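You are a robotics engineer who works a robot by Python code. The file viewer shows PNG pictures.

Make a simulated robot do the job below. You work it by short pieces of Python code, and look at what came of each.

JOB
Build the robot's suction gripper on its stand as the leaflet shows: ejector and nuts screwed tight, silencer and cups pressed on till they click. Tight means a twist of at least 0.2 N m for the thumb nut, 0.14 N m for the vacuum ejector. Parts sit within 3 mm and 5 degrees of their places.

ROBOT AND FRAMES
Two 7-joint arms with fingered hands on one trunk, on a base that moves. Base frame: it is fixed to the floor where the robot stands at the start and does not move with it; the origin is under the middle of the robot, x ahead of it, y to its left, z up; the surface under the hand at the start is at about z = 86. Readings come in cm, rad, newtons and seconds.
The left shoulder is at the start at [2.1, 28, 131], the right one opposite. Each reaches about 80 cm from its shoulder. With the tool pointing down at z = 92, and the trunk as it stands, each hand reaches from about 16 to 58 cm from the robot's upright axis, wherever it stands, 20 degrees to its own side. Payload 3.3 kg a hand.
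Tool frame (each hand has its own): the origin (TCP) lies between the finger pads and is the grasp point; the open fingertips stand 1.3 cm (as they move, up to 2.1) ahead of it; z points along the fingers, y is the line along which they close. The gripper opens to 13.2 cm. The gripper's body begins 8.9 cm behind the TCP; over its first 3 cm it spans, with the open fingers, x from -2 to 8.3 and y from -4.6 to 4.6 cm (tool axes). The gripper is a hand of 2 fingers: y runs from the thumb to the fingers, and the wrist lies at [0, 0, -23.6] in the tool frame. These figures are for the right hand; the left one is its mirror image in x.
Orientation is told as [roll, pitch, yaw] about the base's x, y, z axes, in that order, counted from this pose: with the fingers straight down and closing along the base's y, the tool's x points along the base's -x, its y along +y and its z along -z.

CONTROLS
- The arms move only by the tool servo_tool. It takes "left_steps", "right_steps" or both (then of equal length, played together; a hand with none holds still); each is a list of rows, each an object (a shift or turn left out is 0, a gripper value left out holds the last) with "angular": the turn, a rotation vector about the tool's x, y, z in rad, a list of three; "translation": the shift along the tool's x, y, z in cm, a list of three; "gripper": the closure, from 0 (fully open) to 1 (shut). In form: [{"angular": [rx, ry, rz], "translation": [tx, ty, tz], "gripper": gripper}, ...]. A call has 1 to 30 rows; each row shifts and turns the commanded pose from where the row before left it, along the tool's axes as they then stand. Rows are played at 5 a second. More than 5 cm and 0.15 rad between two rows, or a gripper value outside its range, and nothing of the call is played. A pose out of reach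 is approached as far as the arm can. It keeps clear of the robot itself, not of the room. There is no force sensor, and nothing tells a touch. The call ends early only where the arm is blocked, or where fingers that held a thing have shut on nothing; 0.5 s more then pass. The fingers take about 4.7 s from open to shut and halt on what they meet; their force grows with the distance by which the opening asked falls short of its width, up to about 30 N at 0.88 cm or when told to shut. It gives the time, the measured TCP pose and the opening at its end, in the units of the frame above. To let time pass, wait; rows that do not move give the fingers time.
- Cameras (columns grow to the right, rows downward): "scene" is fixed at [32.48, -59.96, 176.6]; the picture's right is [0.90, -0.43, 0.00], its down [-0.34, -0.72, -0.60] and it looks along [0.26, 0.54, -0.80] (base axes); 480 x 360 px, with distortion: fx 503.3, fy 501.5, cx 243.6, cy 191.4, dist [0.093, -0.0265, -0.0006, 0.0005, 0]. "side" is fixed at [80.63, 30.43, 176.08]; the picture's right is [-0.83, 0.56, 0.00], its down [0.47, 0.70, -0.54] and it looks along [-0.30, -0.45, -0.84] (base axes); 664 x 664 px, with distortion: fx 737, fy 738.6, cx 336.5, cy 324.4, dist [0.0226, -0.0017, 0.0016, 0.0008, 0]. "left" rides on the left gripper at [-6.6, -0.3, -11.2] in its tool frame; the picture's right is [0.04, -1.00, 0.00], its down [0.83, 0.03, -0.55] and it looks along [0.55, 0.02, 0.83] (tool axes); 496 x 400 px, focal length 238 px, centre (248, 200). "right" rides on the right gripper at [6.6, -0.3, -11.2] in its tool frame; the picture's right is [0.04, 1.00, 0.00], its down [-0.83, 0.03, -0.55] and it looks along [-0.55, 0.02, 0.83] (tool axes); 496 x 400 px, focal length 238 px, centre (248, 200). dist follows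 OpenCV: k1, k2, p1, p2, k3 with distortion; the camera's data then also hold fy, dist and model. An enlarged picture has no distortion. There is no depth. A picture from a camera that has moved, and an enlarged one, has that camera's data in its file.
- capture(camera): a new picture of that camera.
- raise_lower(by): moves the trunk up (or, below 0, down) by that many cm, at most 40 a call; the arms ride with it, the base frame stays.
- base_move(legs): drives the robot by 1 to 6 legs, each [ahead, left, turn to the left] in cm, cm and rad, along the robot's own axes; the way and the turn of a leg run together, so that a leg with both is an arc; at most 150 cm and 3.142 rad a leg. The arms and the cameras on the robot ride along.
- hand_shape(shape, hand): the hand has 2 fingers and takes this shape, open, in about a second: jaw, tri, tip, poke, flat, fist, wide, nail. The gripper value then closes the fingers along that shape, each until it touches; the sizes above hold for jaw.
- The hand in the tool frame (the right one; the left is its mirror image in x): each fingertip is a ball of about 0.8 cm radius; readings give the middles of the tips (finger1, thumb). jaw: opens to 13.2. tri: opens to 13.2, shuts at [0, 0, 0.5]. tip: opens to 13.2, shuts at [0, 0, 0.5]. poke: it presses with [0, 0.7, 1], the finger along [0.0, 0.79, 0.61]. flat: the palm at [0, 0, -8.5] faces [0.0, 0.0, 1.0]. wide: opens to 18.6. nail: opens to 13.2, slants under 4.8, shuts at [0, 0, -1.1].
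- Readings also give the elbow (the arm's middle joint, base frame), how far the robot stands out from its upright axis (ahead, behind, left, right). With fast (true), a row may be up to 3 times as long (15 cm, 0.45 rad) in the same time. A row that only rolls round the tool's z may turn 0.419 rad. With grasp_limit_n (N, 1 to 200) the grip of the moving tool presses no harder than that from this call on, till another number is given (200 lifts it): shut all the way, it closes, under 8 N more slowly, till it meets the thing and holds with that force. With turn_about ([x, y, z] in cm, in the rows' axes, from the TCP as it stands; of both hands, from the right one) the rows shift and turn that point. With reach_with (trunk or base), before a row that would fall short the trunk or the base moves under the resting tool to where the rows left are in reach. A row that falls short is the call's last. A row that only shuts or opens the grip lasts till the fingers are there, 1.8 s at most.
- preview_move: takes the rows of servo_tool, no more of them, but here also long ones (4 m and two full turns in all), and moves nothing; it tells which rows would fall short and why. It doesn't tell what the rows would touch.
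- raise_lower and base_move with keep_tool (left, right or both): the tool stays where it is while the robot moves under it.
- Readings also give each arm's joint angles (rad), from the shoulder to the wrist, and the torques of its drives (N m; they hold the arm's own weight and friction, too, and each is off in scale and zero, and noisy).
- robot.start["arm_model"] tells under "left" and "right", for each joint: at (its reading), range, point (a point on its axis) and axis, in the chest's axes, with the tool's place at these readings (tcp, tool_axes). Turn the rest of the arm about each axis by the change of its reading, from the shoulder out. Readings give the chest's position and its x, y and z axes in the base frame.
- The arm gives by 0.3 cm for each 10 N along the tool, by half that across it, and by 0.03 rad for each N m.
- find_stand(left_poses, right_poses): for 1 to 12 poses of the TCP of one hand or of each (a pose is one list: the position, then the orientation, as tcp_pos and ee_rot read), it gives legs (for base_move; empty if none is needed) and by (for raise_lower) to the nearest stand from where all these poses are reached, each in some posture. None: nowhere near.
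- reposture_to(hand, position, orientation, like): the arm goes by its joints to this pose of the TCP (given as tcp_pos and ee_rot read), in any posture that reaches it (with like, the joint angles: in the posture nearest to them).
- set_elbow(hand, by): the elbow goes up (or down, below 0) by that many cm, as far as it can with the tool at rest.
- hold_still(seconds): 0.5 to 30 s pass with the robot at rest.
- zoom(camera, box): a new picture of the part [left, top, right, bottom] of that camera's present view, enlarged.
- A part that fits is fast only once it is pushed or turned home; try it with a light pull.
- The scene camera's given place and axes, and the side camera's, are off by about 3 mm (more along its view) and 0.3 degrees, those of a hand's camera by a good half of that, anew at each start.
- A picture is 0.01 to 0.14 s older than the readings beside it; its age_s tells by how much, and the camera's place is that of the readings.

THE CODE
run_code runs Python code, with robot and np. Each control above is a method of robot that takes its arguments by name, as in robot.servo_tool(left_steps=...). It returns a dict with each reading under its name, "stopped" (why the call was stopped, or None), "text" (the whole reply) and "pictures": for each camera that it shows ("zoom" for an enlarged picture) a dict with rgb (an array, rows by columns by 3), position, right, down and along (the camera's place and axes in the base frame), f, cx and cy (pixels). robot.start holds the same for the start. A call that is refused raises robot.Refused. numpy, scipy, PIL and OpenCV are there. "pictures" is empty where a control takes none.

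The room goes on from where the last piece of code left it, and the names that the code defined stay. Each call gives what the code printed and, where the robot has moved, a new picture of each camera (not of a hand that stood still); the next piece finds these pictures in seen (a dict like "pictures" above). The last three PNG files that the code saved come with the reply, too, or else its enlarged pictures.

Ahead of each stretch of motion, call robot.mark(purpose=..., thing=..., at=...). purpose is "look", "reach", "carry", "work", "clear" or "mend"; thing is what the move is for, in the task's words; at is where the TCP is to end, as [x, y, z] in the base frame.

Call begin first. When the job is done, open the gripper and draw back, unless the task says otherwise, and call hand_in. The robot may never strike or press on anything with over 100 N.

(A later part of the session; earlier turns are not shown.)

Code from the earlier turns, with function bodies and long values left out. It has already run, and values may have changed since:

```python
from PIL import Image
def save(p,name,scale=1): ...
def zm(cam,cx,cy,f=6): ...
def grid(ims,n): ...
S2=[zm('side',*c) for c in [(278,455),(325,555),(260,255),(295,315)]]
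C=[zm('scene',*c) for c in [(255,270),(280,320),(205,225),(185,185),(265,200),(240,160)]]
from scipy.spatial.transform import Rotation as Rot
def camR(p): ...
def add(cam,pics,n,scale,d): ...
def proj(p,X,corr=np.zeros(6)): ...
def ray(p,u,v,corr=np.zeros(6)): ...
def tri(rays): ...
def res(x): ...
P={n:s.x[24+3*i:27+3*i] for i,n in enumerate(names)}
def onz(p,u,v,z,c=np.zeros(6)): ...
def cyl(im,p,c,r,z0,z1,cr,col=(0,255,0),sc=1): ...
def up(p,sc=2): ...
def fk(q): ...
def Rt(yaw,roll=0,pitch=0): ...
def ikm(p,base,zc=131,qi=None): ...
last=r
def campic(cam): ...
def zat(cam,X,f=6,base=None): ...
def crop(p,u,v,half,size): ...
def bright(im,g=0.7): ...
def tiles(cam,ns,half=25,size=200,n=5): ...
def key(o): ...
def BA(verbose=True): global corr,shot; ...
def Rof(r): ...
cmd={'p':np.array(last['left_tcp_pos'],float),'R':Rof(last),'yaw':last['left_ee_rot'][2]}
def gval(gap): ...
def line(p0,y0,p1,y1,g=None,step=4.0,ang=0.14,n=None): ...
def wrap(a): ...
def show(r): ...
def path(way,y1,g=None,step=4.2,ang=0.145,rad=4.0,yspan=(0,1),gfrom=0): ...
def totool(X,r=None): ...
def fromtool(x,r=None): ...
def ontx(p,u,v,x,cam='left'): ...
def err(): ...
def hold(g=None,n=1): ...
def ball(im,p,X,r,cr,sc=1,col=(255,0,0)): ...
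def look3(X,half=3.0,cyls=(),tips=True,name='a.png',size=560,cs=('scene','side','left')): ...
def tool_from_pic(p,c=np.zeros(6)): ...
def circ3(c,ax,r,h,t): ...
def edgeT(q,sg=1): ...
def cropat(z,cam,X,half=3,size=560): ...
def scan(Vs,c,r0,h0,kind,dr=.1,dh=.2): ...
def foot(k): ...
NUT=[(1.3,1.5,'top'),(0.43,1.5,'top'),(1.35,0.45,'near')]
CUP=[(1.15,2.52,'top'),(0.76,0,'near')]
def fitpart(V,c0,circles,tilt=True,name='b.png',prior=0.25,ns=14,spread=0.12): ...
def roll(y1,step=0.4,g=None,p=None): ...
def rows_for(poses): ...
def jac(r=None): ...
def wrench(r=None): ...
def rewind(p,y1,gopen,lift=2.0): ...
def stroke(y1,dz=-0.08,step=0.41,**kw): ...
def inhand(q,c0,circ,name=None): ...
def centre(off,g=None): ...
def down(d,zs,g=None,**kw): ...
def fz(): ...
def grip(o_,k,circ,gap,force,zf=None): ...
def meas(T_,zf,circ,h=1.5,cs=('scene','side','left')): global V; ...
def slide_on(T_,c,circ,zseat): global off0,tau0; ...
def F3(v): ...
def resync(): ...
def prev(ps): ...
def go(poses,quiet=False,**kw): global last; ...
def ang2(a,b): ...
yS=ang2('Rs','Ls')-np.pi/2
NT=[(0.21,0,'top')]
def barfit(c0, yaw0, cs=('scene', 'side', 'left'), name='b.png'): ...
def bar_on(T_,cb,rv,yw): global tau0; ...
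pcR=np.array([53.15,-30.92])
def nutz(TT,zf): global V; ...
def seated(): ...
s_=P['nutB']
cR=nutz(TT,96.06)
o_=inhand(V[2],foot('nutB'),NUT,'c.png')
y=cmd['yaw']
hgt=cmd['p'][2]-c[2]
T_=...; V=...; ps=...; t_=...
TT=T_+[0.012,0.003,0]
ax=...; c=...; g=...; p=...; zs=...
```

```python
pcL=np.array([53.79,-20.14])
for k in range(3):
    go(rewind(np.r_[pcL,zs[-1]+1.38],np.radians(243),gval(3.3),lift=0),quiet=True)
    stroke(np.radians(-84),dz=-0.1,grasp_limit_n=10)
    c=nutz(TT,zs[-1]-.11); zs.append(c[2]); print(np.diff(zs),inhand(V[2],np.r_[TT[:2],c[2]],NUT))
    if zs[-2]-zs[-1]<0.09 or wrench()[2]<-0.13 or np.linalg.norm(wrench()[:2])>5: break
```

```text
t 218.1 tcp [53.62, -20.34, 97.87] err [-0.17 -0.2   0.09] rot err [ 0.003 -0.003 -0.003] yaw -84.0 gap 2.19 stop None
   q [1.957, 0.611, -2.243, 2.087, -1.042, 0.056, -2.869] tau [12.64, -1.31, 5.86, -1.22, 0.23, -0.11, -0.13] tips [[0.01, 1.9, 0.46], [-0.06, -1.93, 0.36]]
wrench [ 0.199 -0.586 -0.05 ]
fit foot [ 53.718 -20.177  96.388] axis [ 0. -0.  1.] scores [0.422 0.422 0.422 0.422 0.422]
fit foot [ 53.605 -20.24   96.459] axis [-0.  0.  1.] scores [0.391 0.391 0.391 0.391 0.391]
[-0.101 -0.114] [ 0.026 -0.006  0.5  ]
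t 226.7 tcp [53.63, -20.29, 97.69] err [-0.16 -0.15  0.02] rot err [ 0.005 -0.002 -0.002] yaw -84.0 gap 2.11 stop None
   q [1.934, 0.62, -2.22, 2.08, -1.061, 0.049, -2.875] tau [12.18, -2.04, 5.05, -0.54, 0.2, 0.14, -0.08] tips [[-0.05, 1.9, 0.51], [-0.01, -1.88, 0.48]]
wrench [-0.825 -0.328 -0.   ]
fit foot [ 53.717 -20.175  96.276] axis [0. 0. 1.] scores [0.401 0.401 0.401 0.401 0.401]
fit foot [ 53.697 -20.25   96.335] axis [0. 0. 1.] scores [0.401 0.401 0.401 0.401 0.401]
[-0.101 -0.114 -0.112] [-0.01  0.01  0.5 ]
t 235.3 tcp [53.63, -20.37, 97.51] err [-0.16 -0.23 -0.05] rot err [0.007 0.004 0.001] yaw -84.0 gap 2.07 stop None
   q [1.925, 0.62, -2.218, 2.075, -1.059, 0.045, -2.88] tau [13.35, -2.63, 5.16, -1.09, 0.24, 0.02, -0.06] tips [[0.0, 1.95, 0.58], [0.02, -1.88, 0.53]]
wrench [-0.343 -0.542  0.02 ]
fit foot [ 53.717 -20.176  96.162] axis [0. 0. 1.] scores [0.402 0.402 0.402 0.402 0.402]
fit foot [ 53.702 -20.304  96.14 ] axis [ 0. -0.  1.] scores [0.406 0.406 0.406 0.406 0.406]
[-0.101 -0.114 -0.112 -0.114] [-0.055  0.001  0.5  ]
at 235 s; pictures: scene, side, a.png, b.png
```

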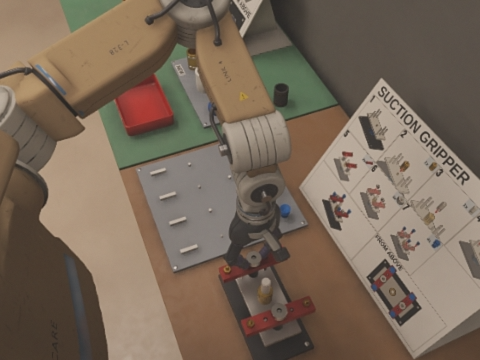

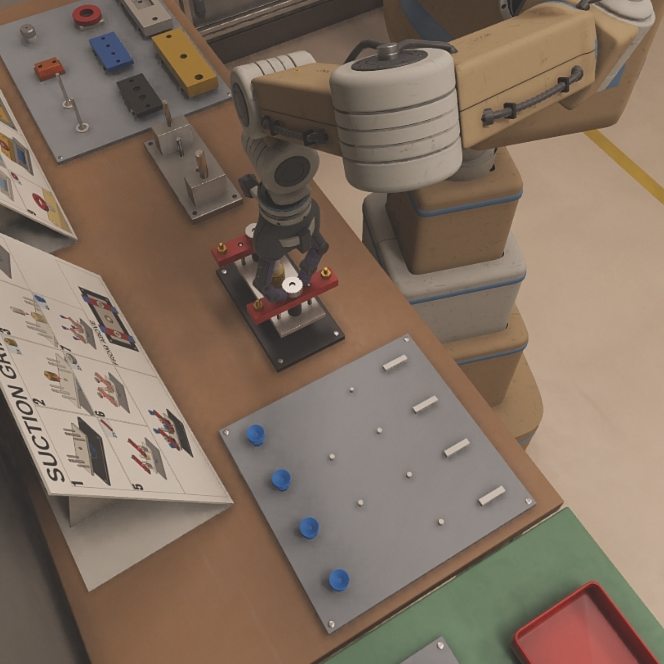

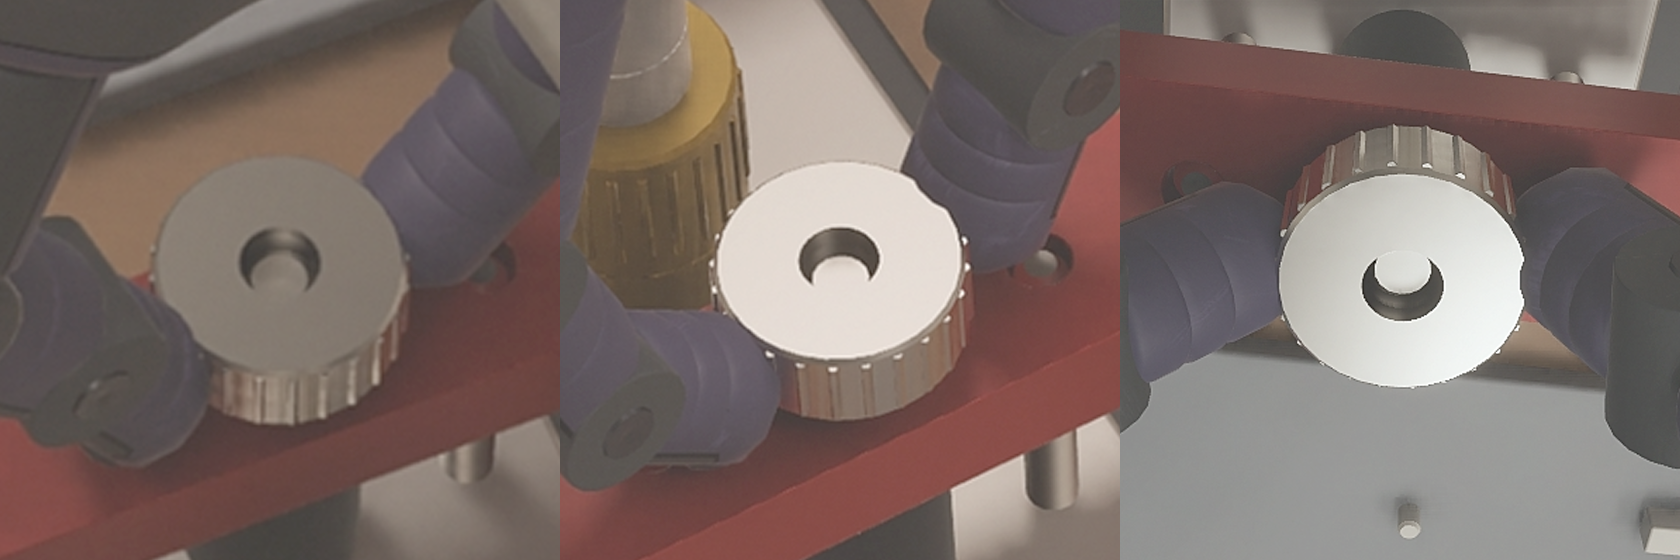

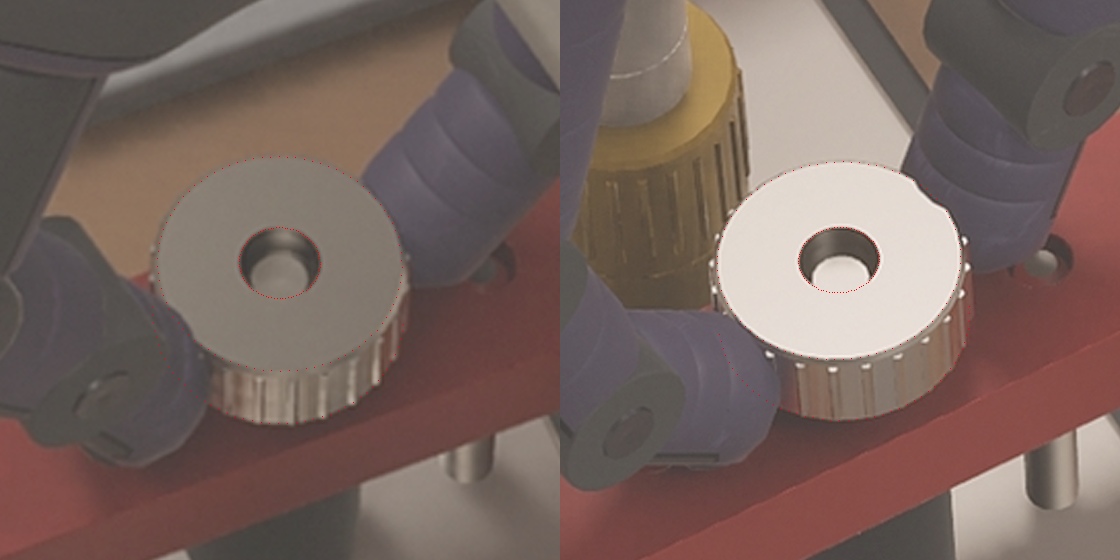

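```python
go(rewind(np.r_[pcL,97.55],np.radians(215),gval(3.2),lift=0),quiet=True)
stroke(np.radians(25),dz=-0.05,grasp_limit_n=18)
for k in range(5):
    if wrench()[2]<-0.13 or np.linalg.norm(wrench()[:2])>6: break
    go(roll(cmd['yaw']-0.3,0.16)); print(wrench())
Va=look3(np.r_[TT[:2],97.2],1.9,tips=False,name='a.png')
for k in range(5):
    w=wrench()
    if w[2]<-0.31 or np.linalg.norm(w[:2])>6 or cmd['yaw']<np.radians(-76): break
    go((hold(1.0) if k==0 else [])+roll(cmd['yaw']-0.11,0.06),grasp_limit_n=30); print(wrench())
Vb=look3(np.r_[TT[:2],97.2],1.9,tips=False,name='b.png')
```

```text
t 242.4 tcp [53.52, -20.19, 97.55] err [-0.27 -0.05  0.05] rot err [-0.     0.003 -0.003] yaw 25.0 gap 2.03 stop None
   q [1.918, 0.628, -2.208, 2.075, -1.066, 0.042, -0.984] tau [11.85, -2.03, 4.91, -0.4, -0.05, 0.12, -0.18] tips [[0.03, 1.84, 0.53], [0.02, -1.79, 0.39]]
wrench [-0.612  0.471 -0.1  ]
t 243.1 tcp [53.51, -20.19, 97.54] err [-0.28 -0.05  0.04] rot err [ 0.002  0.007 -0.   ] yaw 7.8 gap 2.02 stop None
   q [1.925, 0.623, -2.22, 2.072, -1.058, 0.049, -1.283] tau [12.94, -2.37, 5.03, -1.17, 0.21, 0.24, -0.19] tips [[0.03, 1.84, 0.53], [0.02, -1.79, 0.39]]
[-1.243 -0.287 -0.11 ]
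t 244.0 tcp [53.51, -20.2, 97.54] err [-0.28 -0.06  0.04] rot err [0.008 0.001 0.003] yaw -9.4 gap 2.02 stop None
   q [1.909, 0.628, -2.189, 2.073, -1.087, 0.042, -1.576] tau [12.74, -1.72, 5.06, -1.37, 0.0, -0.17, -0.18] tips [[0.03, 1.84, 0.53], [0.02, -1.79, 0.39]]
[ 0.574  0.122 -0.1  ]
t 244.8 tcp [53.51, -20.2, 97.55] err [-0.28 -0.06  0.05] rot err [0.008 0.001 0.005] yaw -26.6 gap 2.02 stop None
   q [1.916, 0.623, -2.203, 2.072, -1.075, 0.045, -1.873] tau [13.29, -1.29, 5.37, -1.2, 0.41, -0.08, -0.34] tips [[0.03, 1.84, 0.53], [0.02, -1.79, 0.39]]
[-0.01  -1.115 -0.26 ]
t 245.7 tcp [53.5, -20.22, 97.53] err [-0.29 -0.08  0.03] rot err [ 0.003 -0.001  0.006] yaw -32.9 gap 2.02 stop None
   q [1.92, 0.623, -2.208, 2.077, -1.07, 0.04, -1.979] tau [13.46, -2.07, 5.43, -1.29, 0.08, -0.26, -0.4] tips [[0.03, 1.84, 0.53], [0.02, -1.79, 0.39]]
[ 0.91  -0.165 -0.32 ]
at 246 s; pictures: scene, left, side, a.png, b.png
```

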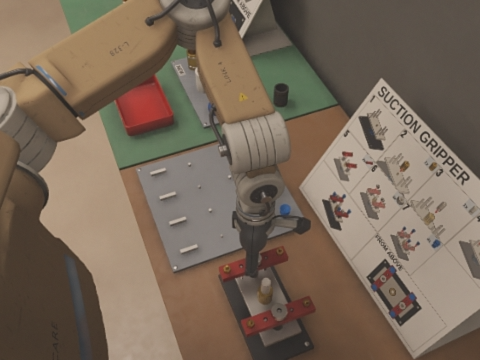

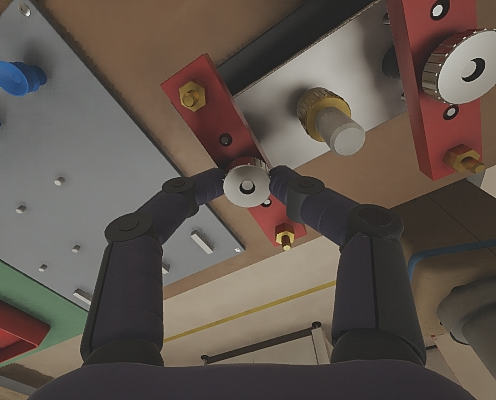

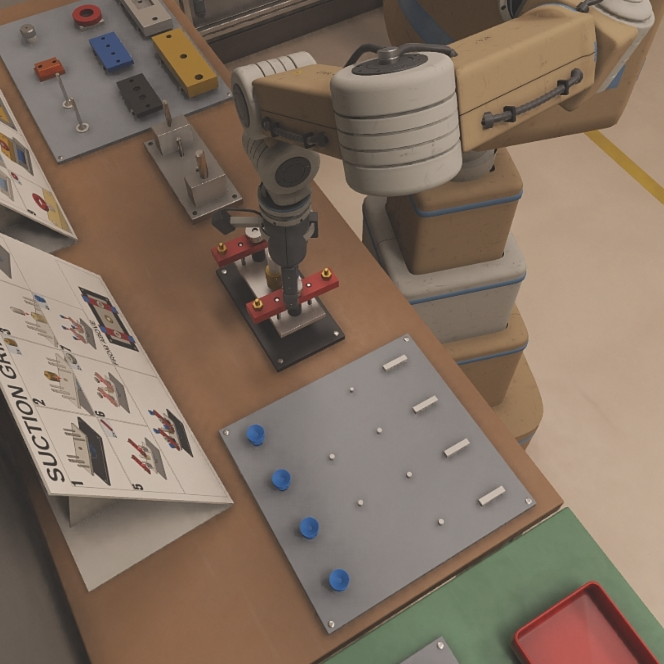

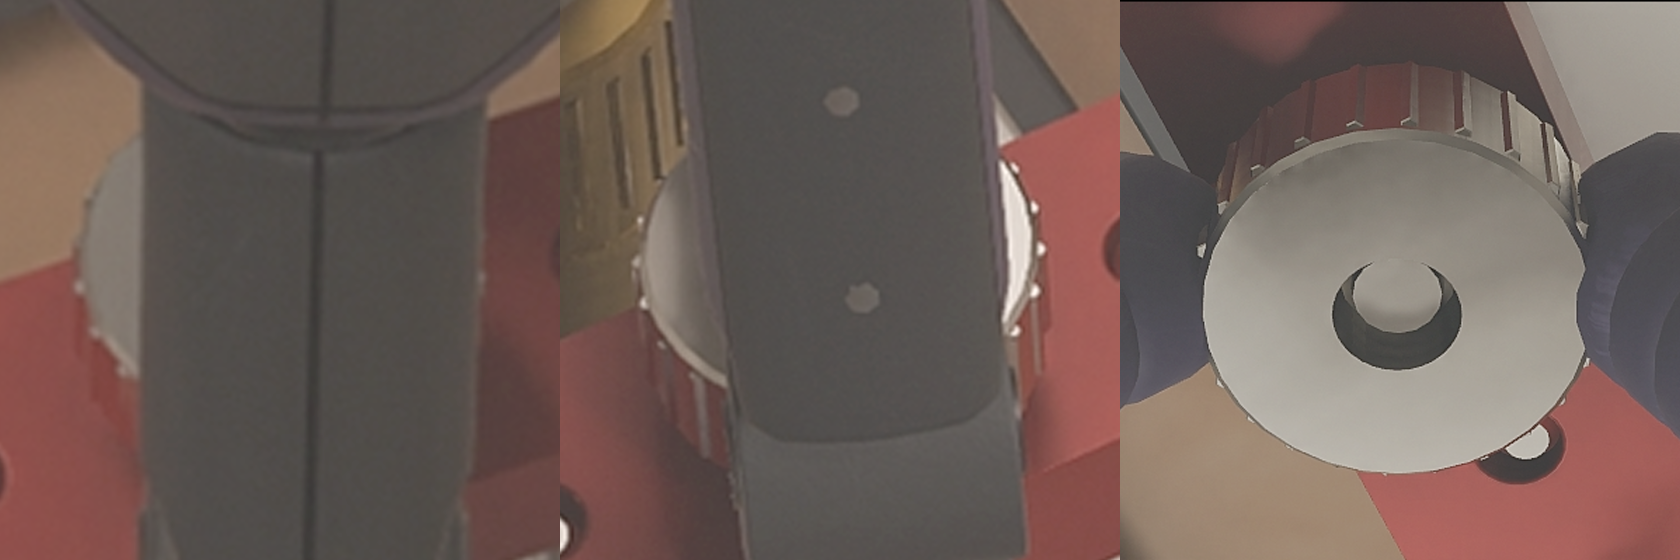

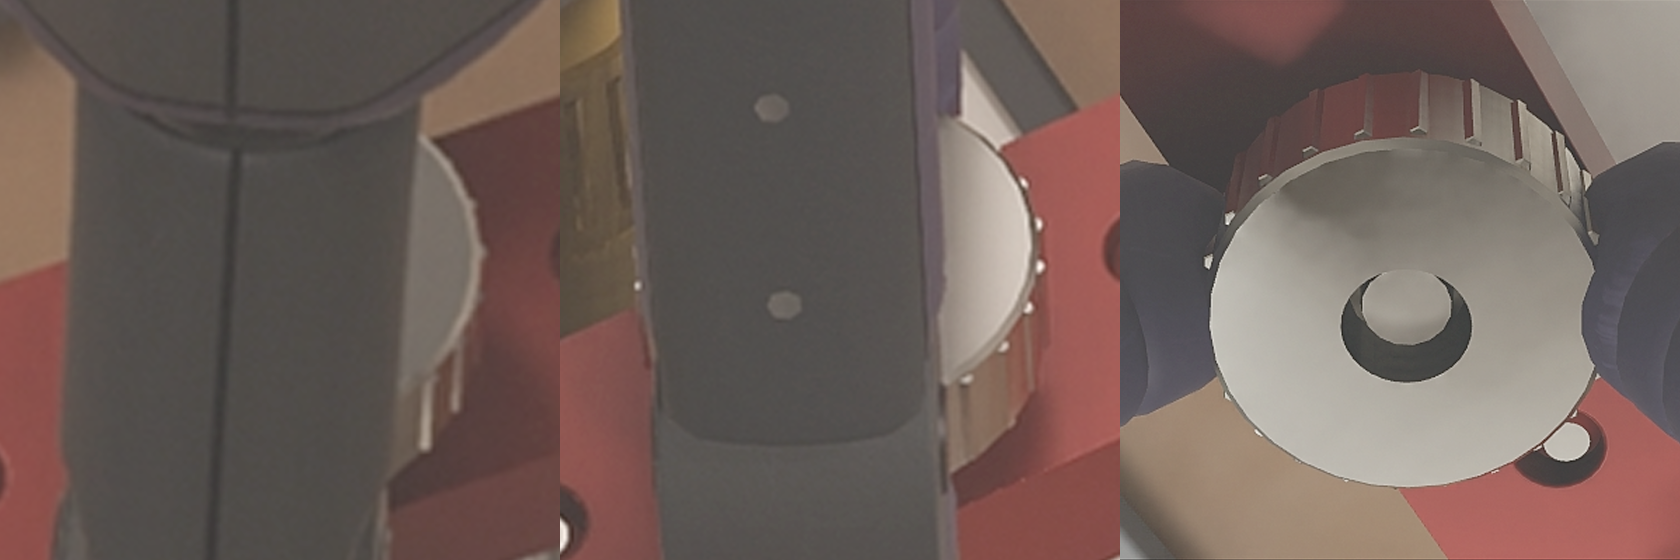

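```python
go(roll(cmd['yaw']-0.07,0.04)); print(wrench())
robot.mark(purpose='clear',thing='thumb nut',at=F3(np.r_[cmd['p'][:2],101]))
go(hold(gval(3.4)),quiet=True)
TL_=TT.copy(); TT=P['Rs']+[0.012,0.008,0]
robot.mark(purpose='reach',thing='thumb nut',at=F3(np.r_[TT[:2],97.5]))
c=cmd['p']; t_=pcR+[0.08,-0.04]
go(path([[c[0],c[1],101.3],[t_[0],t_[1],101.3],[t_[0],t_[1],97.5]],np.radians(-66),rad=1.8,yspan=(.15,.85)))
V=look3(np.r_[TT[:2],97.3],3,tips=False); oi=inhand(V[2],np.r_[TT[:2],96.077],NUT,'b.png'); print(oi)
Vl=look3(np.r_[TL_[:2],97.3],3,tips=False,cs=('scene','side'),name='c.png'); fitpart(Vl,np.r_[TL_[:2],96.1],NUT,tilt=False,name='c.png')
```

```text
t 247.0 tcp [53.49, -20.21, 97.58] err [-0.3  -0.07  0.08] rot err [0.005 0.    0.01 ] yaw -36.9 gap 2.02 stop None
   q [1.923, 0.623, -2.21, 2.079, -1.068, 0.044, -2.046] tau [13.99, -1.73, 5.88, -0.21, -0.17, -0.05, -0.45] tips [[0.03, 1.84, 0.53], [0.02, -1.79, 0.39]]
[ 0.164  0.788 -0.37 ]
t 250.6 tcp [52.98, -31.01, 97.43] err [-0.25 -0.05 -0.07] rot err [0.008 0.001 0.002] yaw -66.0 gap 3.52 stop None
   q [1.869, 0.265, -2.129, 1.829, -1.047, 0.157, -2.414] tau [13.97, -0.21, 4.95, -0.86, 0.16, -0.05, 0.01] tips [[0.03, 2.62, 0.47], [-0.03, -2.55, 0.46]]
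fit foot [ 53.057 -30.964  96.088] axis [0. 0. 1.] scores [0.38 0.38 0.38 0.38 0.38]
[0.008 0.013 0.5  ]
fit foot [ 53.718 -20.176  96.095] axis [0. 0. 1.] scores [0.426 0.426 0.426 0.426 0.426]
at 251 s; pictures: scene, left, side, a.png, b.png, c.png
```

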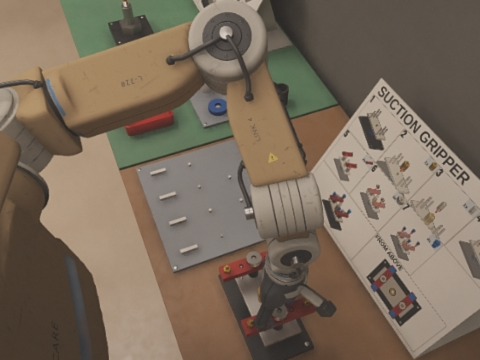

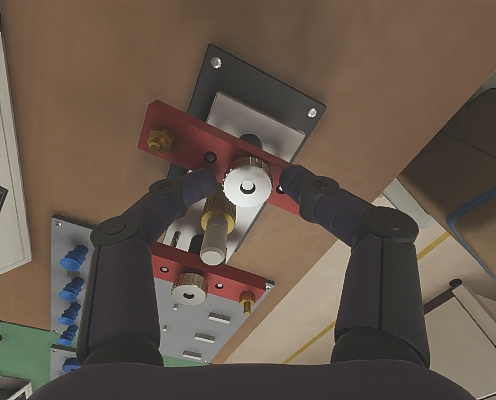

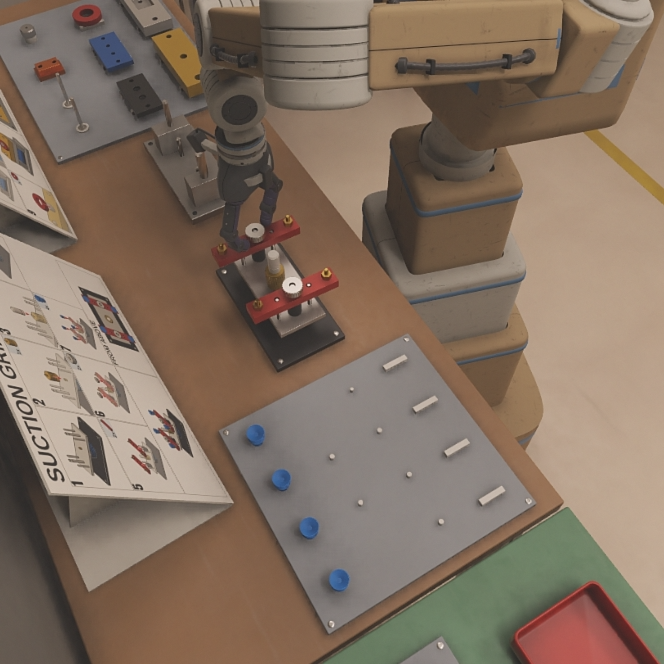

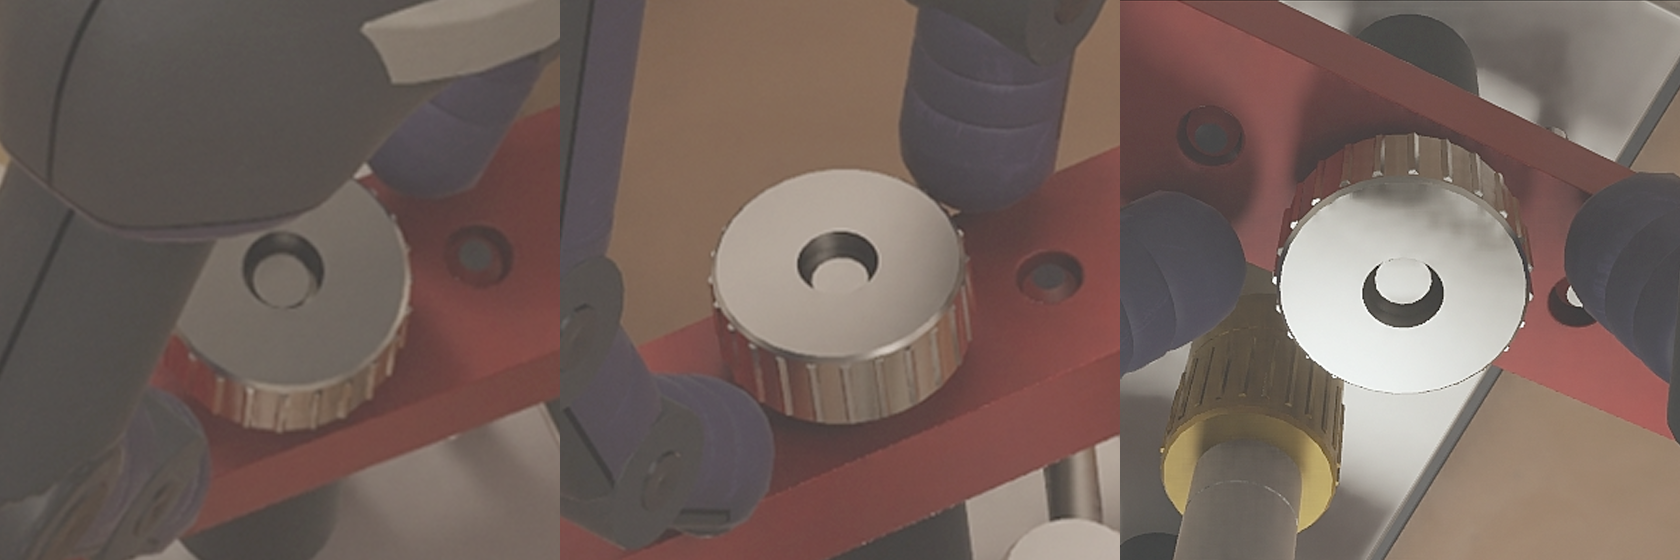

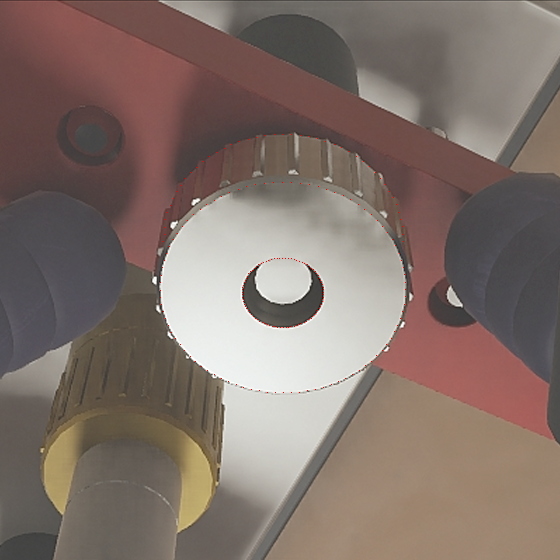

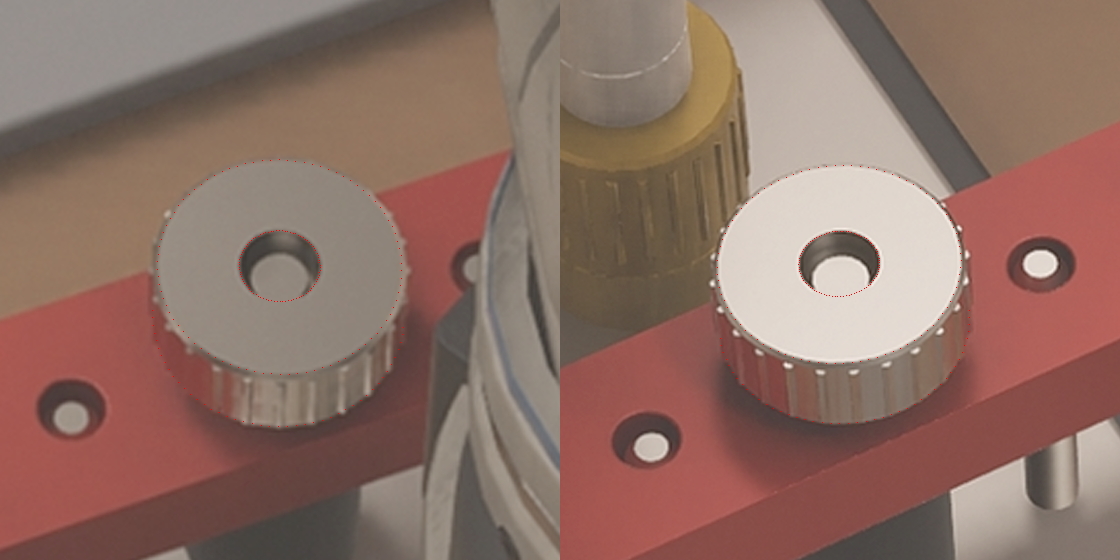

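```python
robot.mark(purpose='work',thing='thumb nut',at=F3(np.r_[TT[:2],97.5]))
Va=look3(np.r_[TT[:2],97.2],1.9,tips=False,name='a.png')
go(hold(1.0)+roll(cmd['yaw']-0.05,0.03),grasp_limit_n=30); print(wrench())
Vb=look3(np.r_[TT[:2],97.2],1.9,tips=False,name='b.png')
```

```text
t 252.7 tcp [52.96, -31.0, 97.38] err [-0.27 -0.04 -0.12] rot err [ 0.006  0.002 -0.001] yaw -68.9 gap 2.25 stop None
   q [1.871, 0.265, -2.135, 1.833, -1.04, 0.154, -2.463] tau [15.77, 0.65, 4.57, -1.51, -0.34, -0.41, -0.23] tips [[-0.1, 1.85, 0.41], [-0.06, -1.81, 0.39]]
[ 1.913  0.845 -0.15 ]
at 253 s; pictures: scene, left, side, a.png, b.png
```

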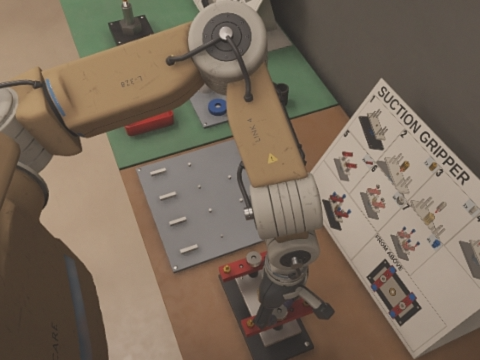

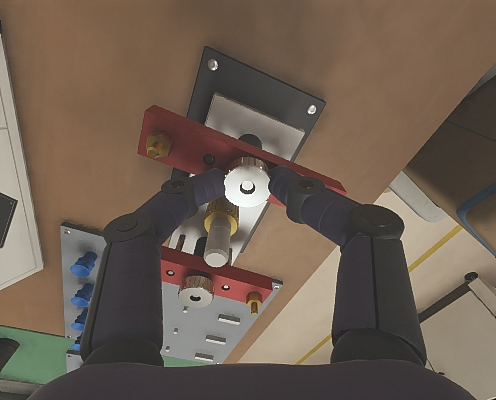

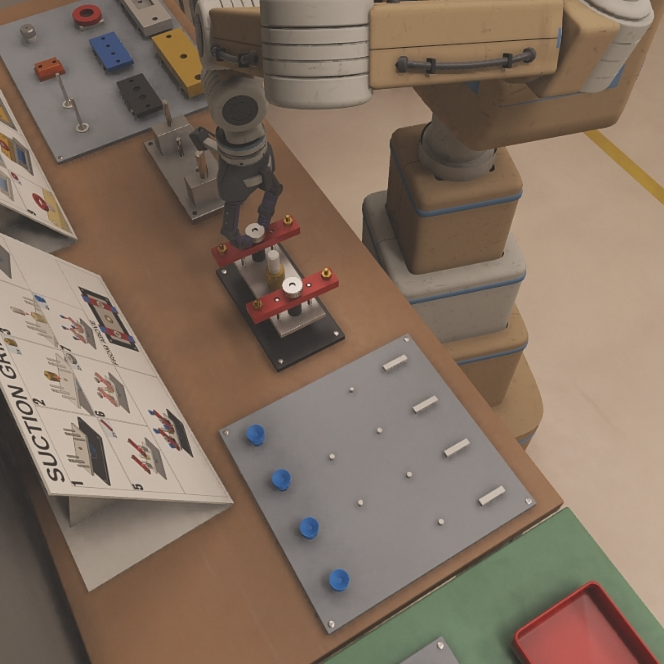

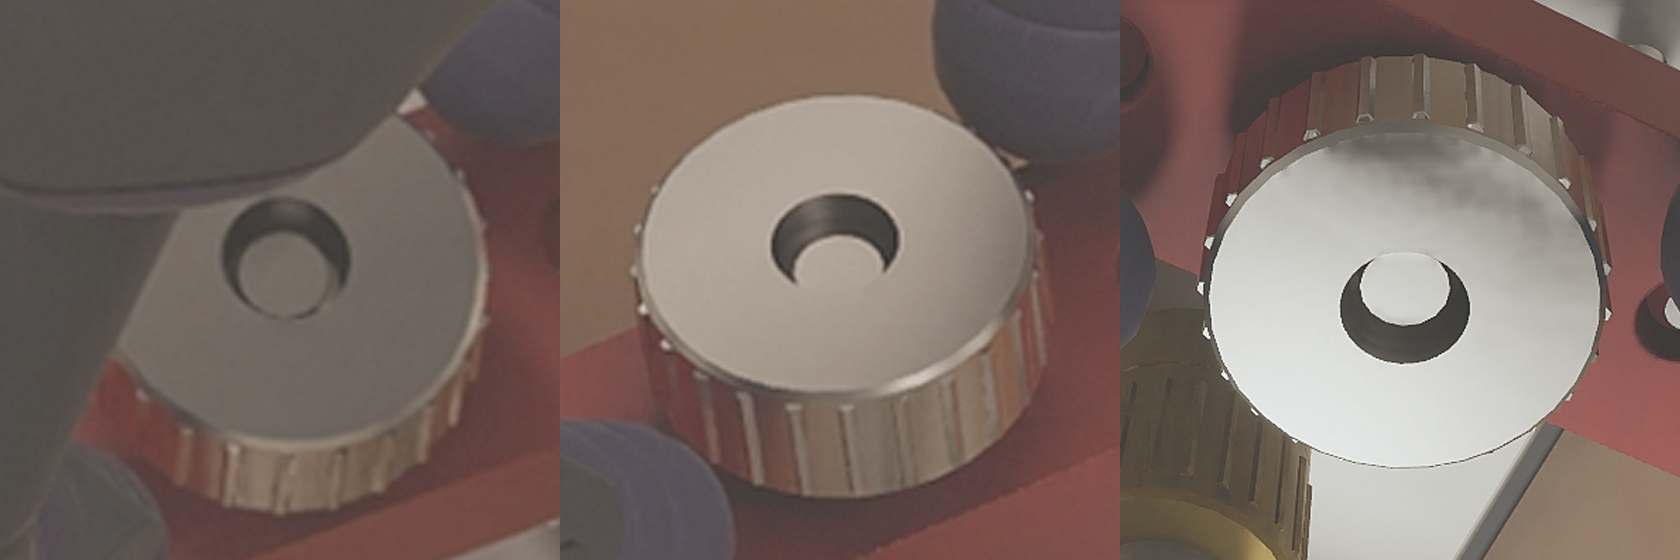

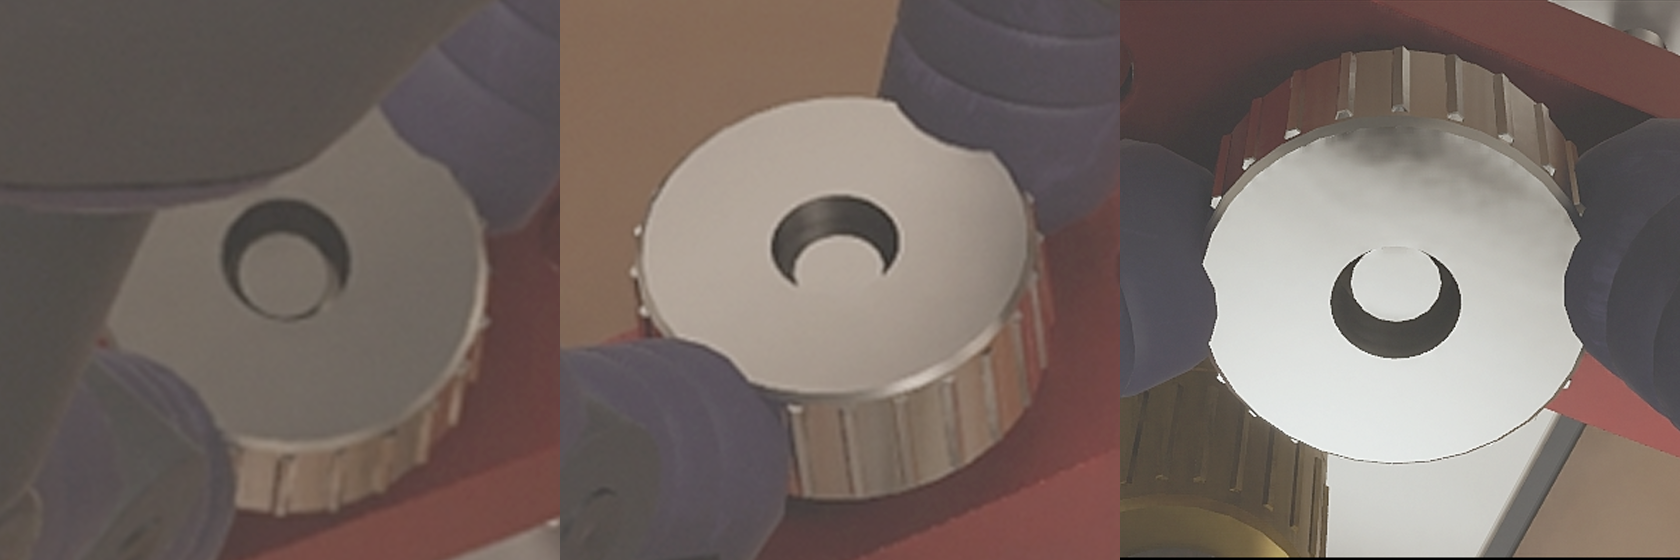

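```python
go(roll(cmd['yaw']-0.06,0.06)); print(wrench())
Vb=look3(np.r_[TT[:2],97.2],1.9,tips=False,name='b.png')
```

```text
t 253.4 tcp [52.97, -30.99, 97.38] err [-0.26 -0.03 -0.12] rot err [0.004 0.003 0.009] yaw -72.3 gap 2.24 stop None
   q [1.874, 0.267, -2.142, 1.831, -1.033, 0.159, -2.515] tau [15.45, 0.21, 4.16, -2.23, -0.64, -0.2, -0.22] tips [[-0.1, 1.85, 0.41], [-0.06, -1.81, 0.39]]
[ 1.361  2.059 -0.14 ]
at 253 s; pictures: scene, side, b.png
```

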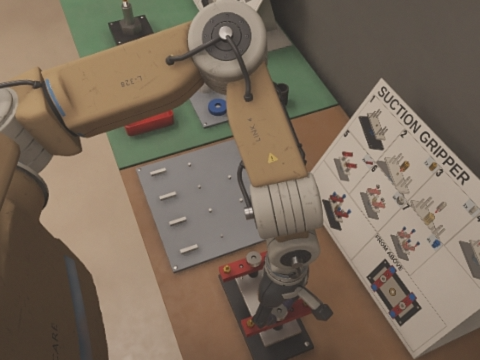

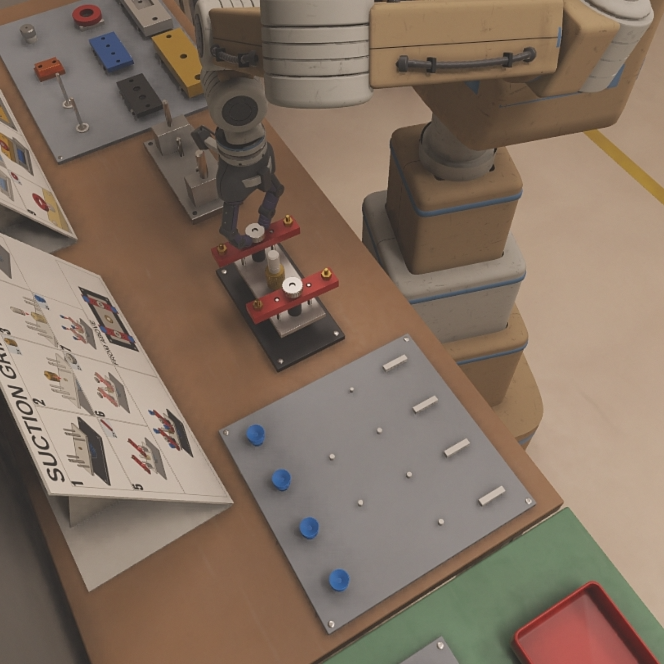

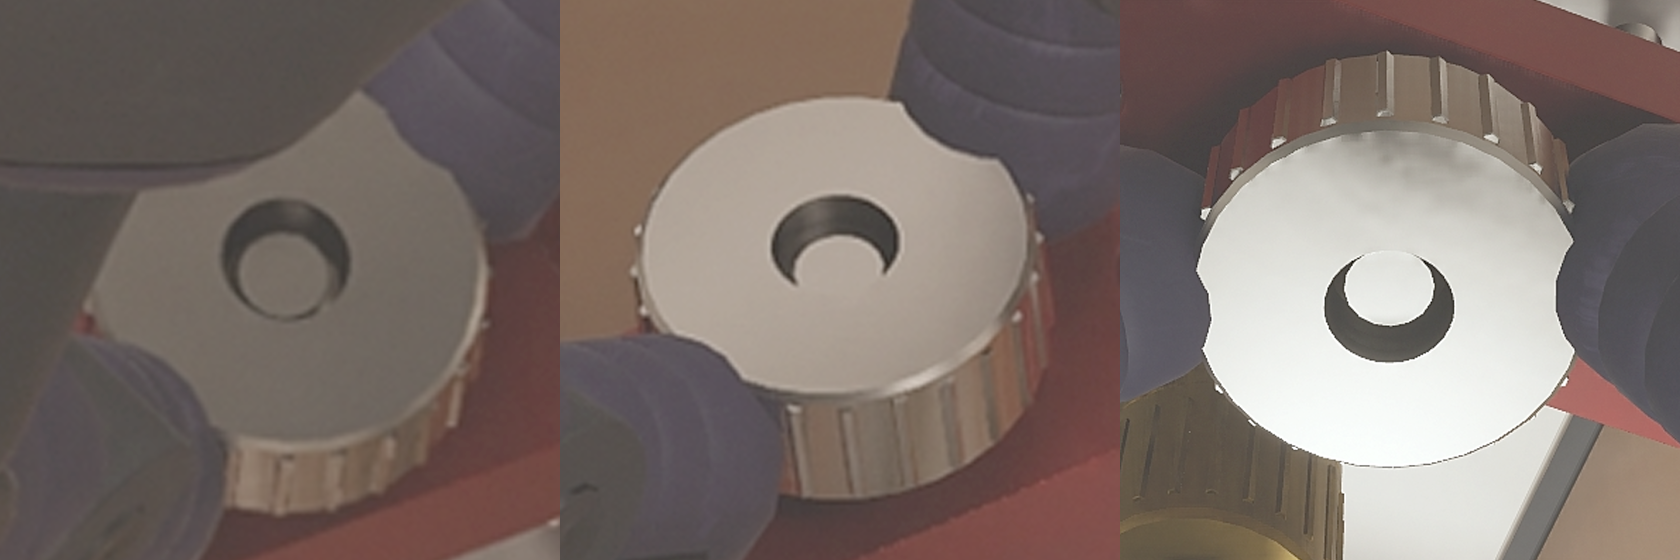

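```python
go(hold(1.0)+roll(cmd['yaw']-0.08,0.04),grasp_limit_n=200); print(wrench())
Vb=look3(np.r_[TT[:2],97.2],1.9,tips=False,name='b.png')
```

```text
t 254.6 tcp [52.97, -30.99, 97.38] err [-0.26 -0.03 -0.12] rot err [0.    0.004 0.008] yaw -76.9 gap 2.24 stop None
   q [1.88, 0.267, -2.15, 1.836, -1.021, 0.159, -2.594] tau [15.1, 0.41, 4.29, -2.01, -0.54, -0.39, -0.47] tips [[-0.1, 1.85, 0.41], [-0.06, -1.81, 0.39]]
[ 2.075  1.619 -0.39 ]
at 255 s; pictures: scene, left, side, b.png
```

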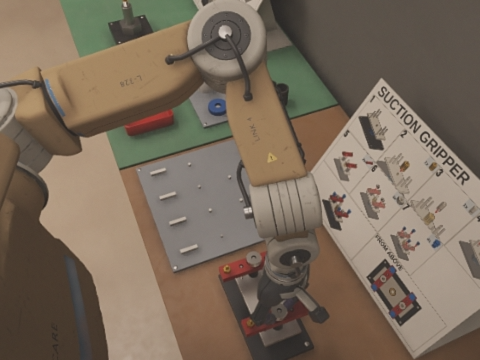

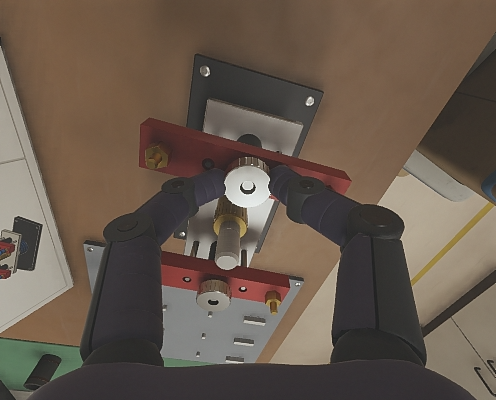

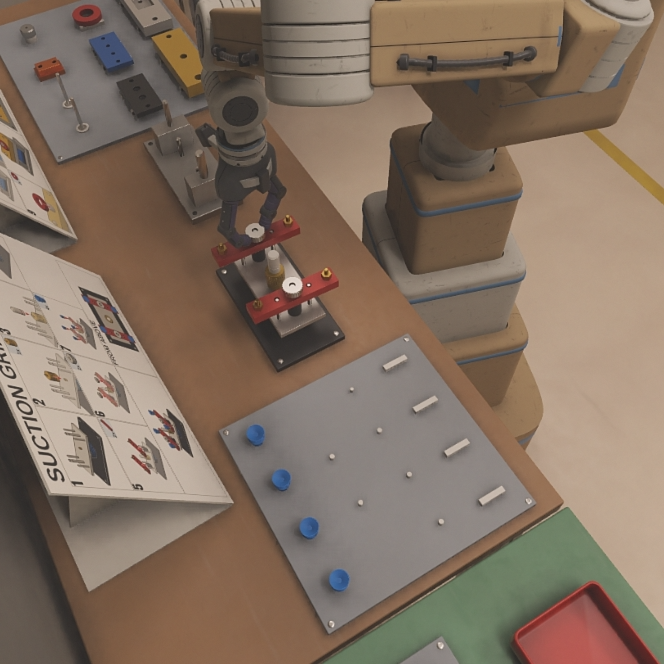

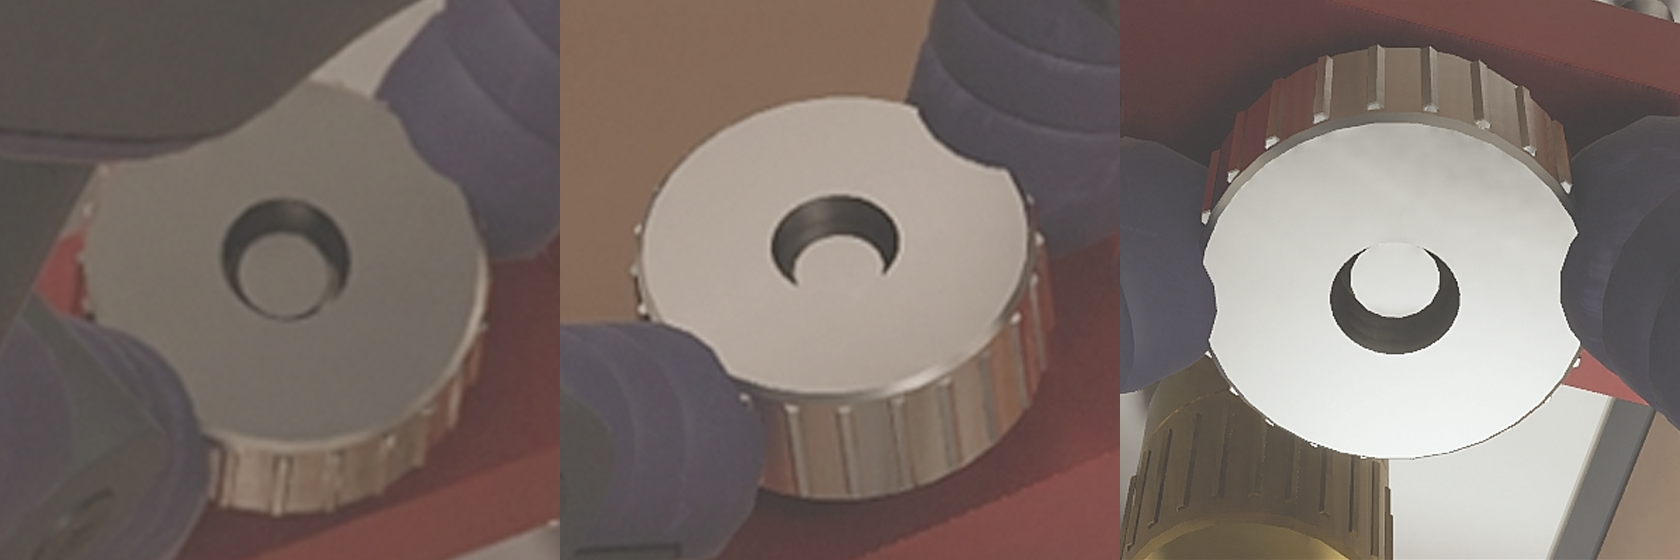

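```python
Vs=[cropat(C[4],'scene',foot('cup0')+[0,0,1.5]),cropat(S2[0],'side',foot('cup0')+[0,0,1.5])]
print([scan(Vs,foot('cup0'),r,h,'near',dr=.12,dh=.2) for r,h in [(1.05,1.15),(1.05,1.75)]])
robot.mark(purpose='clear',thing='thumb nut',at=F3(np.r_[cmd['p'][:2],101]))
go(hold(gval(3.4)),quiet=True)
s_=P['cup0']; robot.mark(purpose='reach',thing='suction cup',at=F3(np.r_[s_[:2],88.8]))
c=cmd['p']; t_=s_+[0.12,-0.02,0]
ps=path([[c[0],c[1],101.8],[63,-15,101],[t_[0],t_[1],95],[t_[0],t_[1],89.4]],np.radians(30),g=gval(3.5),rad=2.2,gfrom=0.2,yspan=(.08,.88)); print(len(ps))
go(ps)
NIP={}
for sd in 'RL':
    cb,rv=barfit(np.r_[P[sd+'s'][:2],95.99],yS,cs=('scene','side'),name='c.png')
    for nm,x_ in (('f',5.1),('n',-5.1)):
        X=cb+Rot.from_euler('z',yS).apply(Rot.from_rotvec(rv).apply([x_,0,1.66])); Vn=look3(X,1.2,tips=False,cs=('scene','side'),size=280)
        NIP[sd+nm]=fitpart(Vn,X,NT+[(0.31,-0.16,'near')],tilt=False,name=None,spread=0.02,ns=3)[0]; print(sd+nm,X,NIP[sd+nm]-X); P['N'+sd+nm]=X
g1=tiles('scene',['NRf','NRn','NLf','NLn'],half=20,n=4)[1];g2=tiles('side',['NRf','NRn','NLf','NLn'],half=25,n=4)[1]; save(np.vstack([g1,g2]),'d.png')
V=look3(foot('cup0')+[0,0,1.3],3,[(s_,1.15,89.42,89.42)])
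o_=inhand(V[2],foot('cup0'),CUP,'b.png'); print(o_,tool_from_pic(V[2])[0])
```

```text
[(np.float64(0.63), np.float64(1.04), np.float64(1.19)), (np.float64(0.25), np.float64(1.07), np.float64(1.55))]
18
t 260.7 tcp [67.04, -8.35, 89.29] err [-0.24 -0.   -0.11] rot err [ 0.002 -0.002  0.001] yaw 30.0 gap 3.64 stop None
   q [1.627, 0.784, -2.203, 1.323, -0.995, 0.164, -1.682] tau [13.46, -1.8, 4.41, -1.03, 0.07, 0.07, -0.03] tips [[0.02, 2.61, 0.52], [0.05, -2.55, 0.38]]
bar top centre [ 53.101 -30.966  96.019] roll,pitch,dyaw deg [-0.064 -0.298 -1.369] cam shift [-0. -0. -0.] [0.269 0.269 0.269 0.269 0.269 0.269]
fit foot [ 58.14  -31.429  97.913] axis [ 0. -0.  1.] scores [0.215 0.215 0.215]
Rf [ 58.175 -31.386  97.706] [-0.035 -0.043  0.208]
fit foot [ 48.028 -30.531  97.689] axis [0. 0. 1.] scores [0.386 0.386 0.386]
Rn [ 48.01  -30.541  97.652] [0.017 0.009 0.037]
bar top centre [ 53.885 -19.95   95.534] roll,pitch,dyaw deg [ 0.033 -0.562 -1.757] cam shift [-0.    -0.001 -0.   ] [0.22  0.197 0.197 0.197 0.197 0.197]
fit foot [ 58.97  -20.42   97.375] axis [-0.  0.  1.] scores [0.191 0.186 0.186]
Lf [ 58.948 -20.407  97.244] [ 0.022 -0.013  0.131]
fit foot [ 48.723 -19.603  97.43 ] axis [-0. -0.  1.] scores [0.24 0.24 0.24]
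Ln [ 48.79  -19.493  97.144] [-0.067 -0.111  0.286]
fit foot [67.026 -8.367 86.792] axis [-0. -0.  1.] scores [0.493 0.493 0.493 0.492 0.492]
[-0.037 -0.027  0.5  ] [67.036 -8.334 89.293]
at 261 s; pictures: scene, left, side, d.png, a.png, b.png
```

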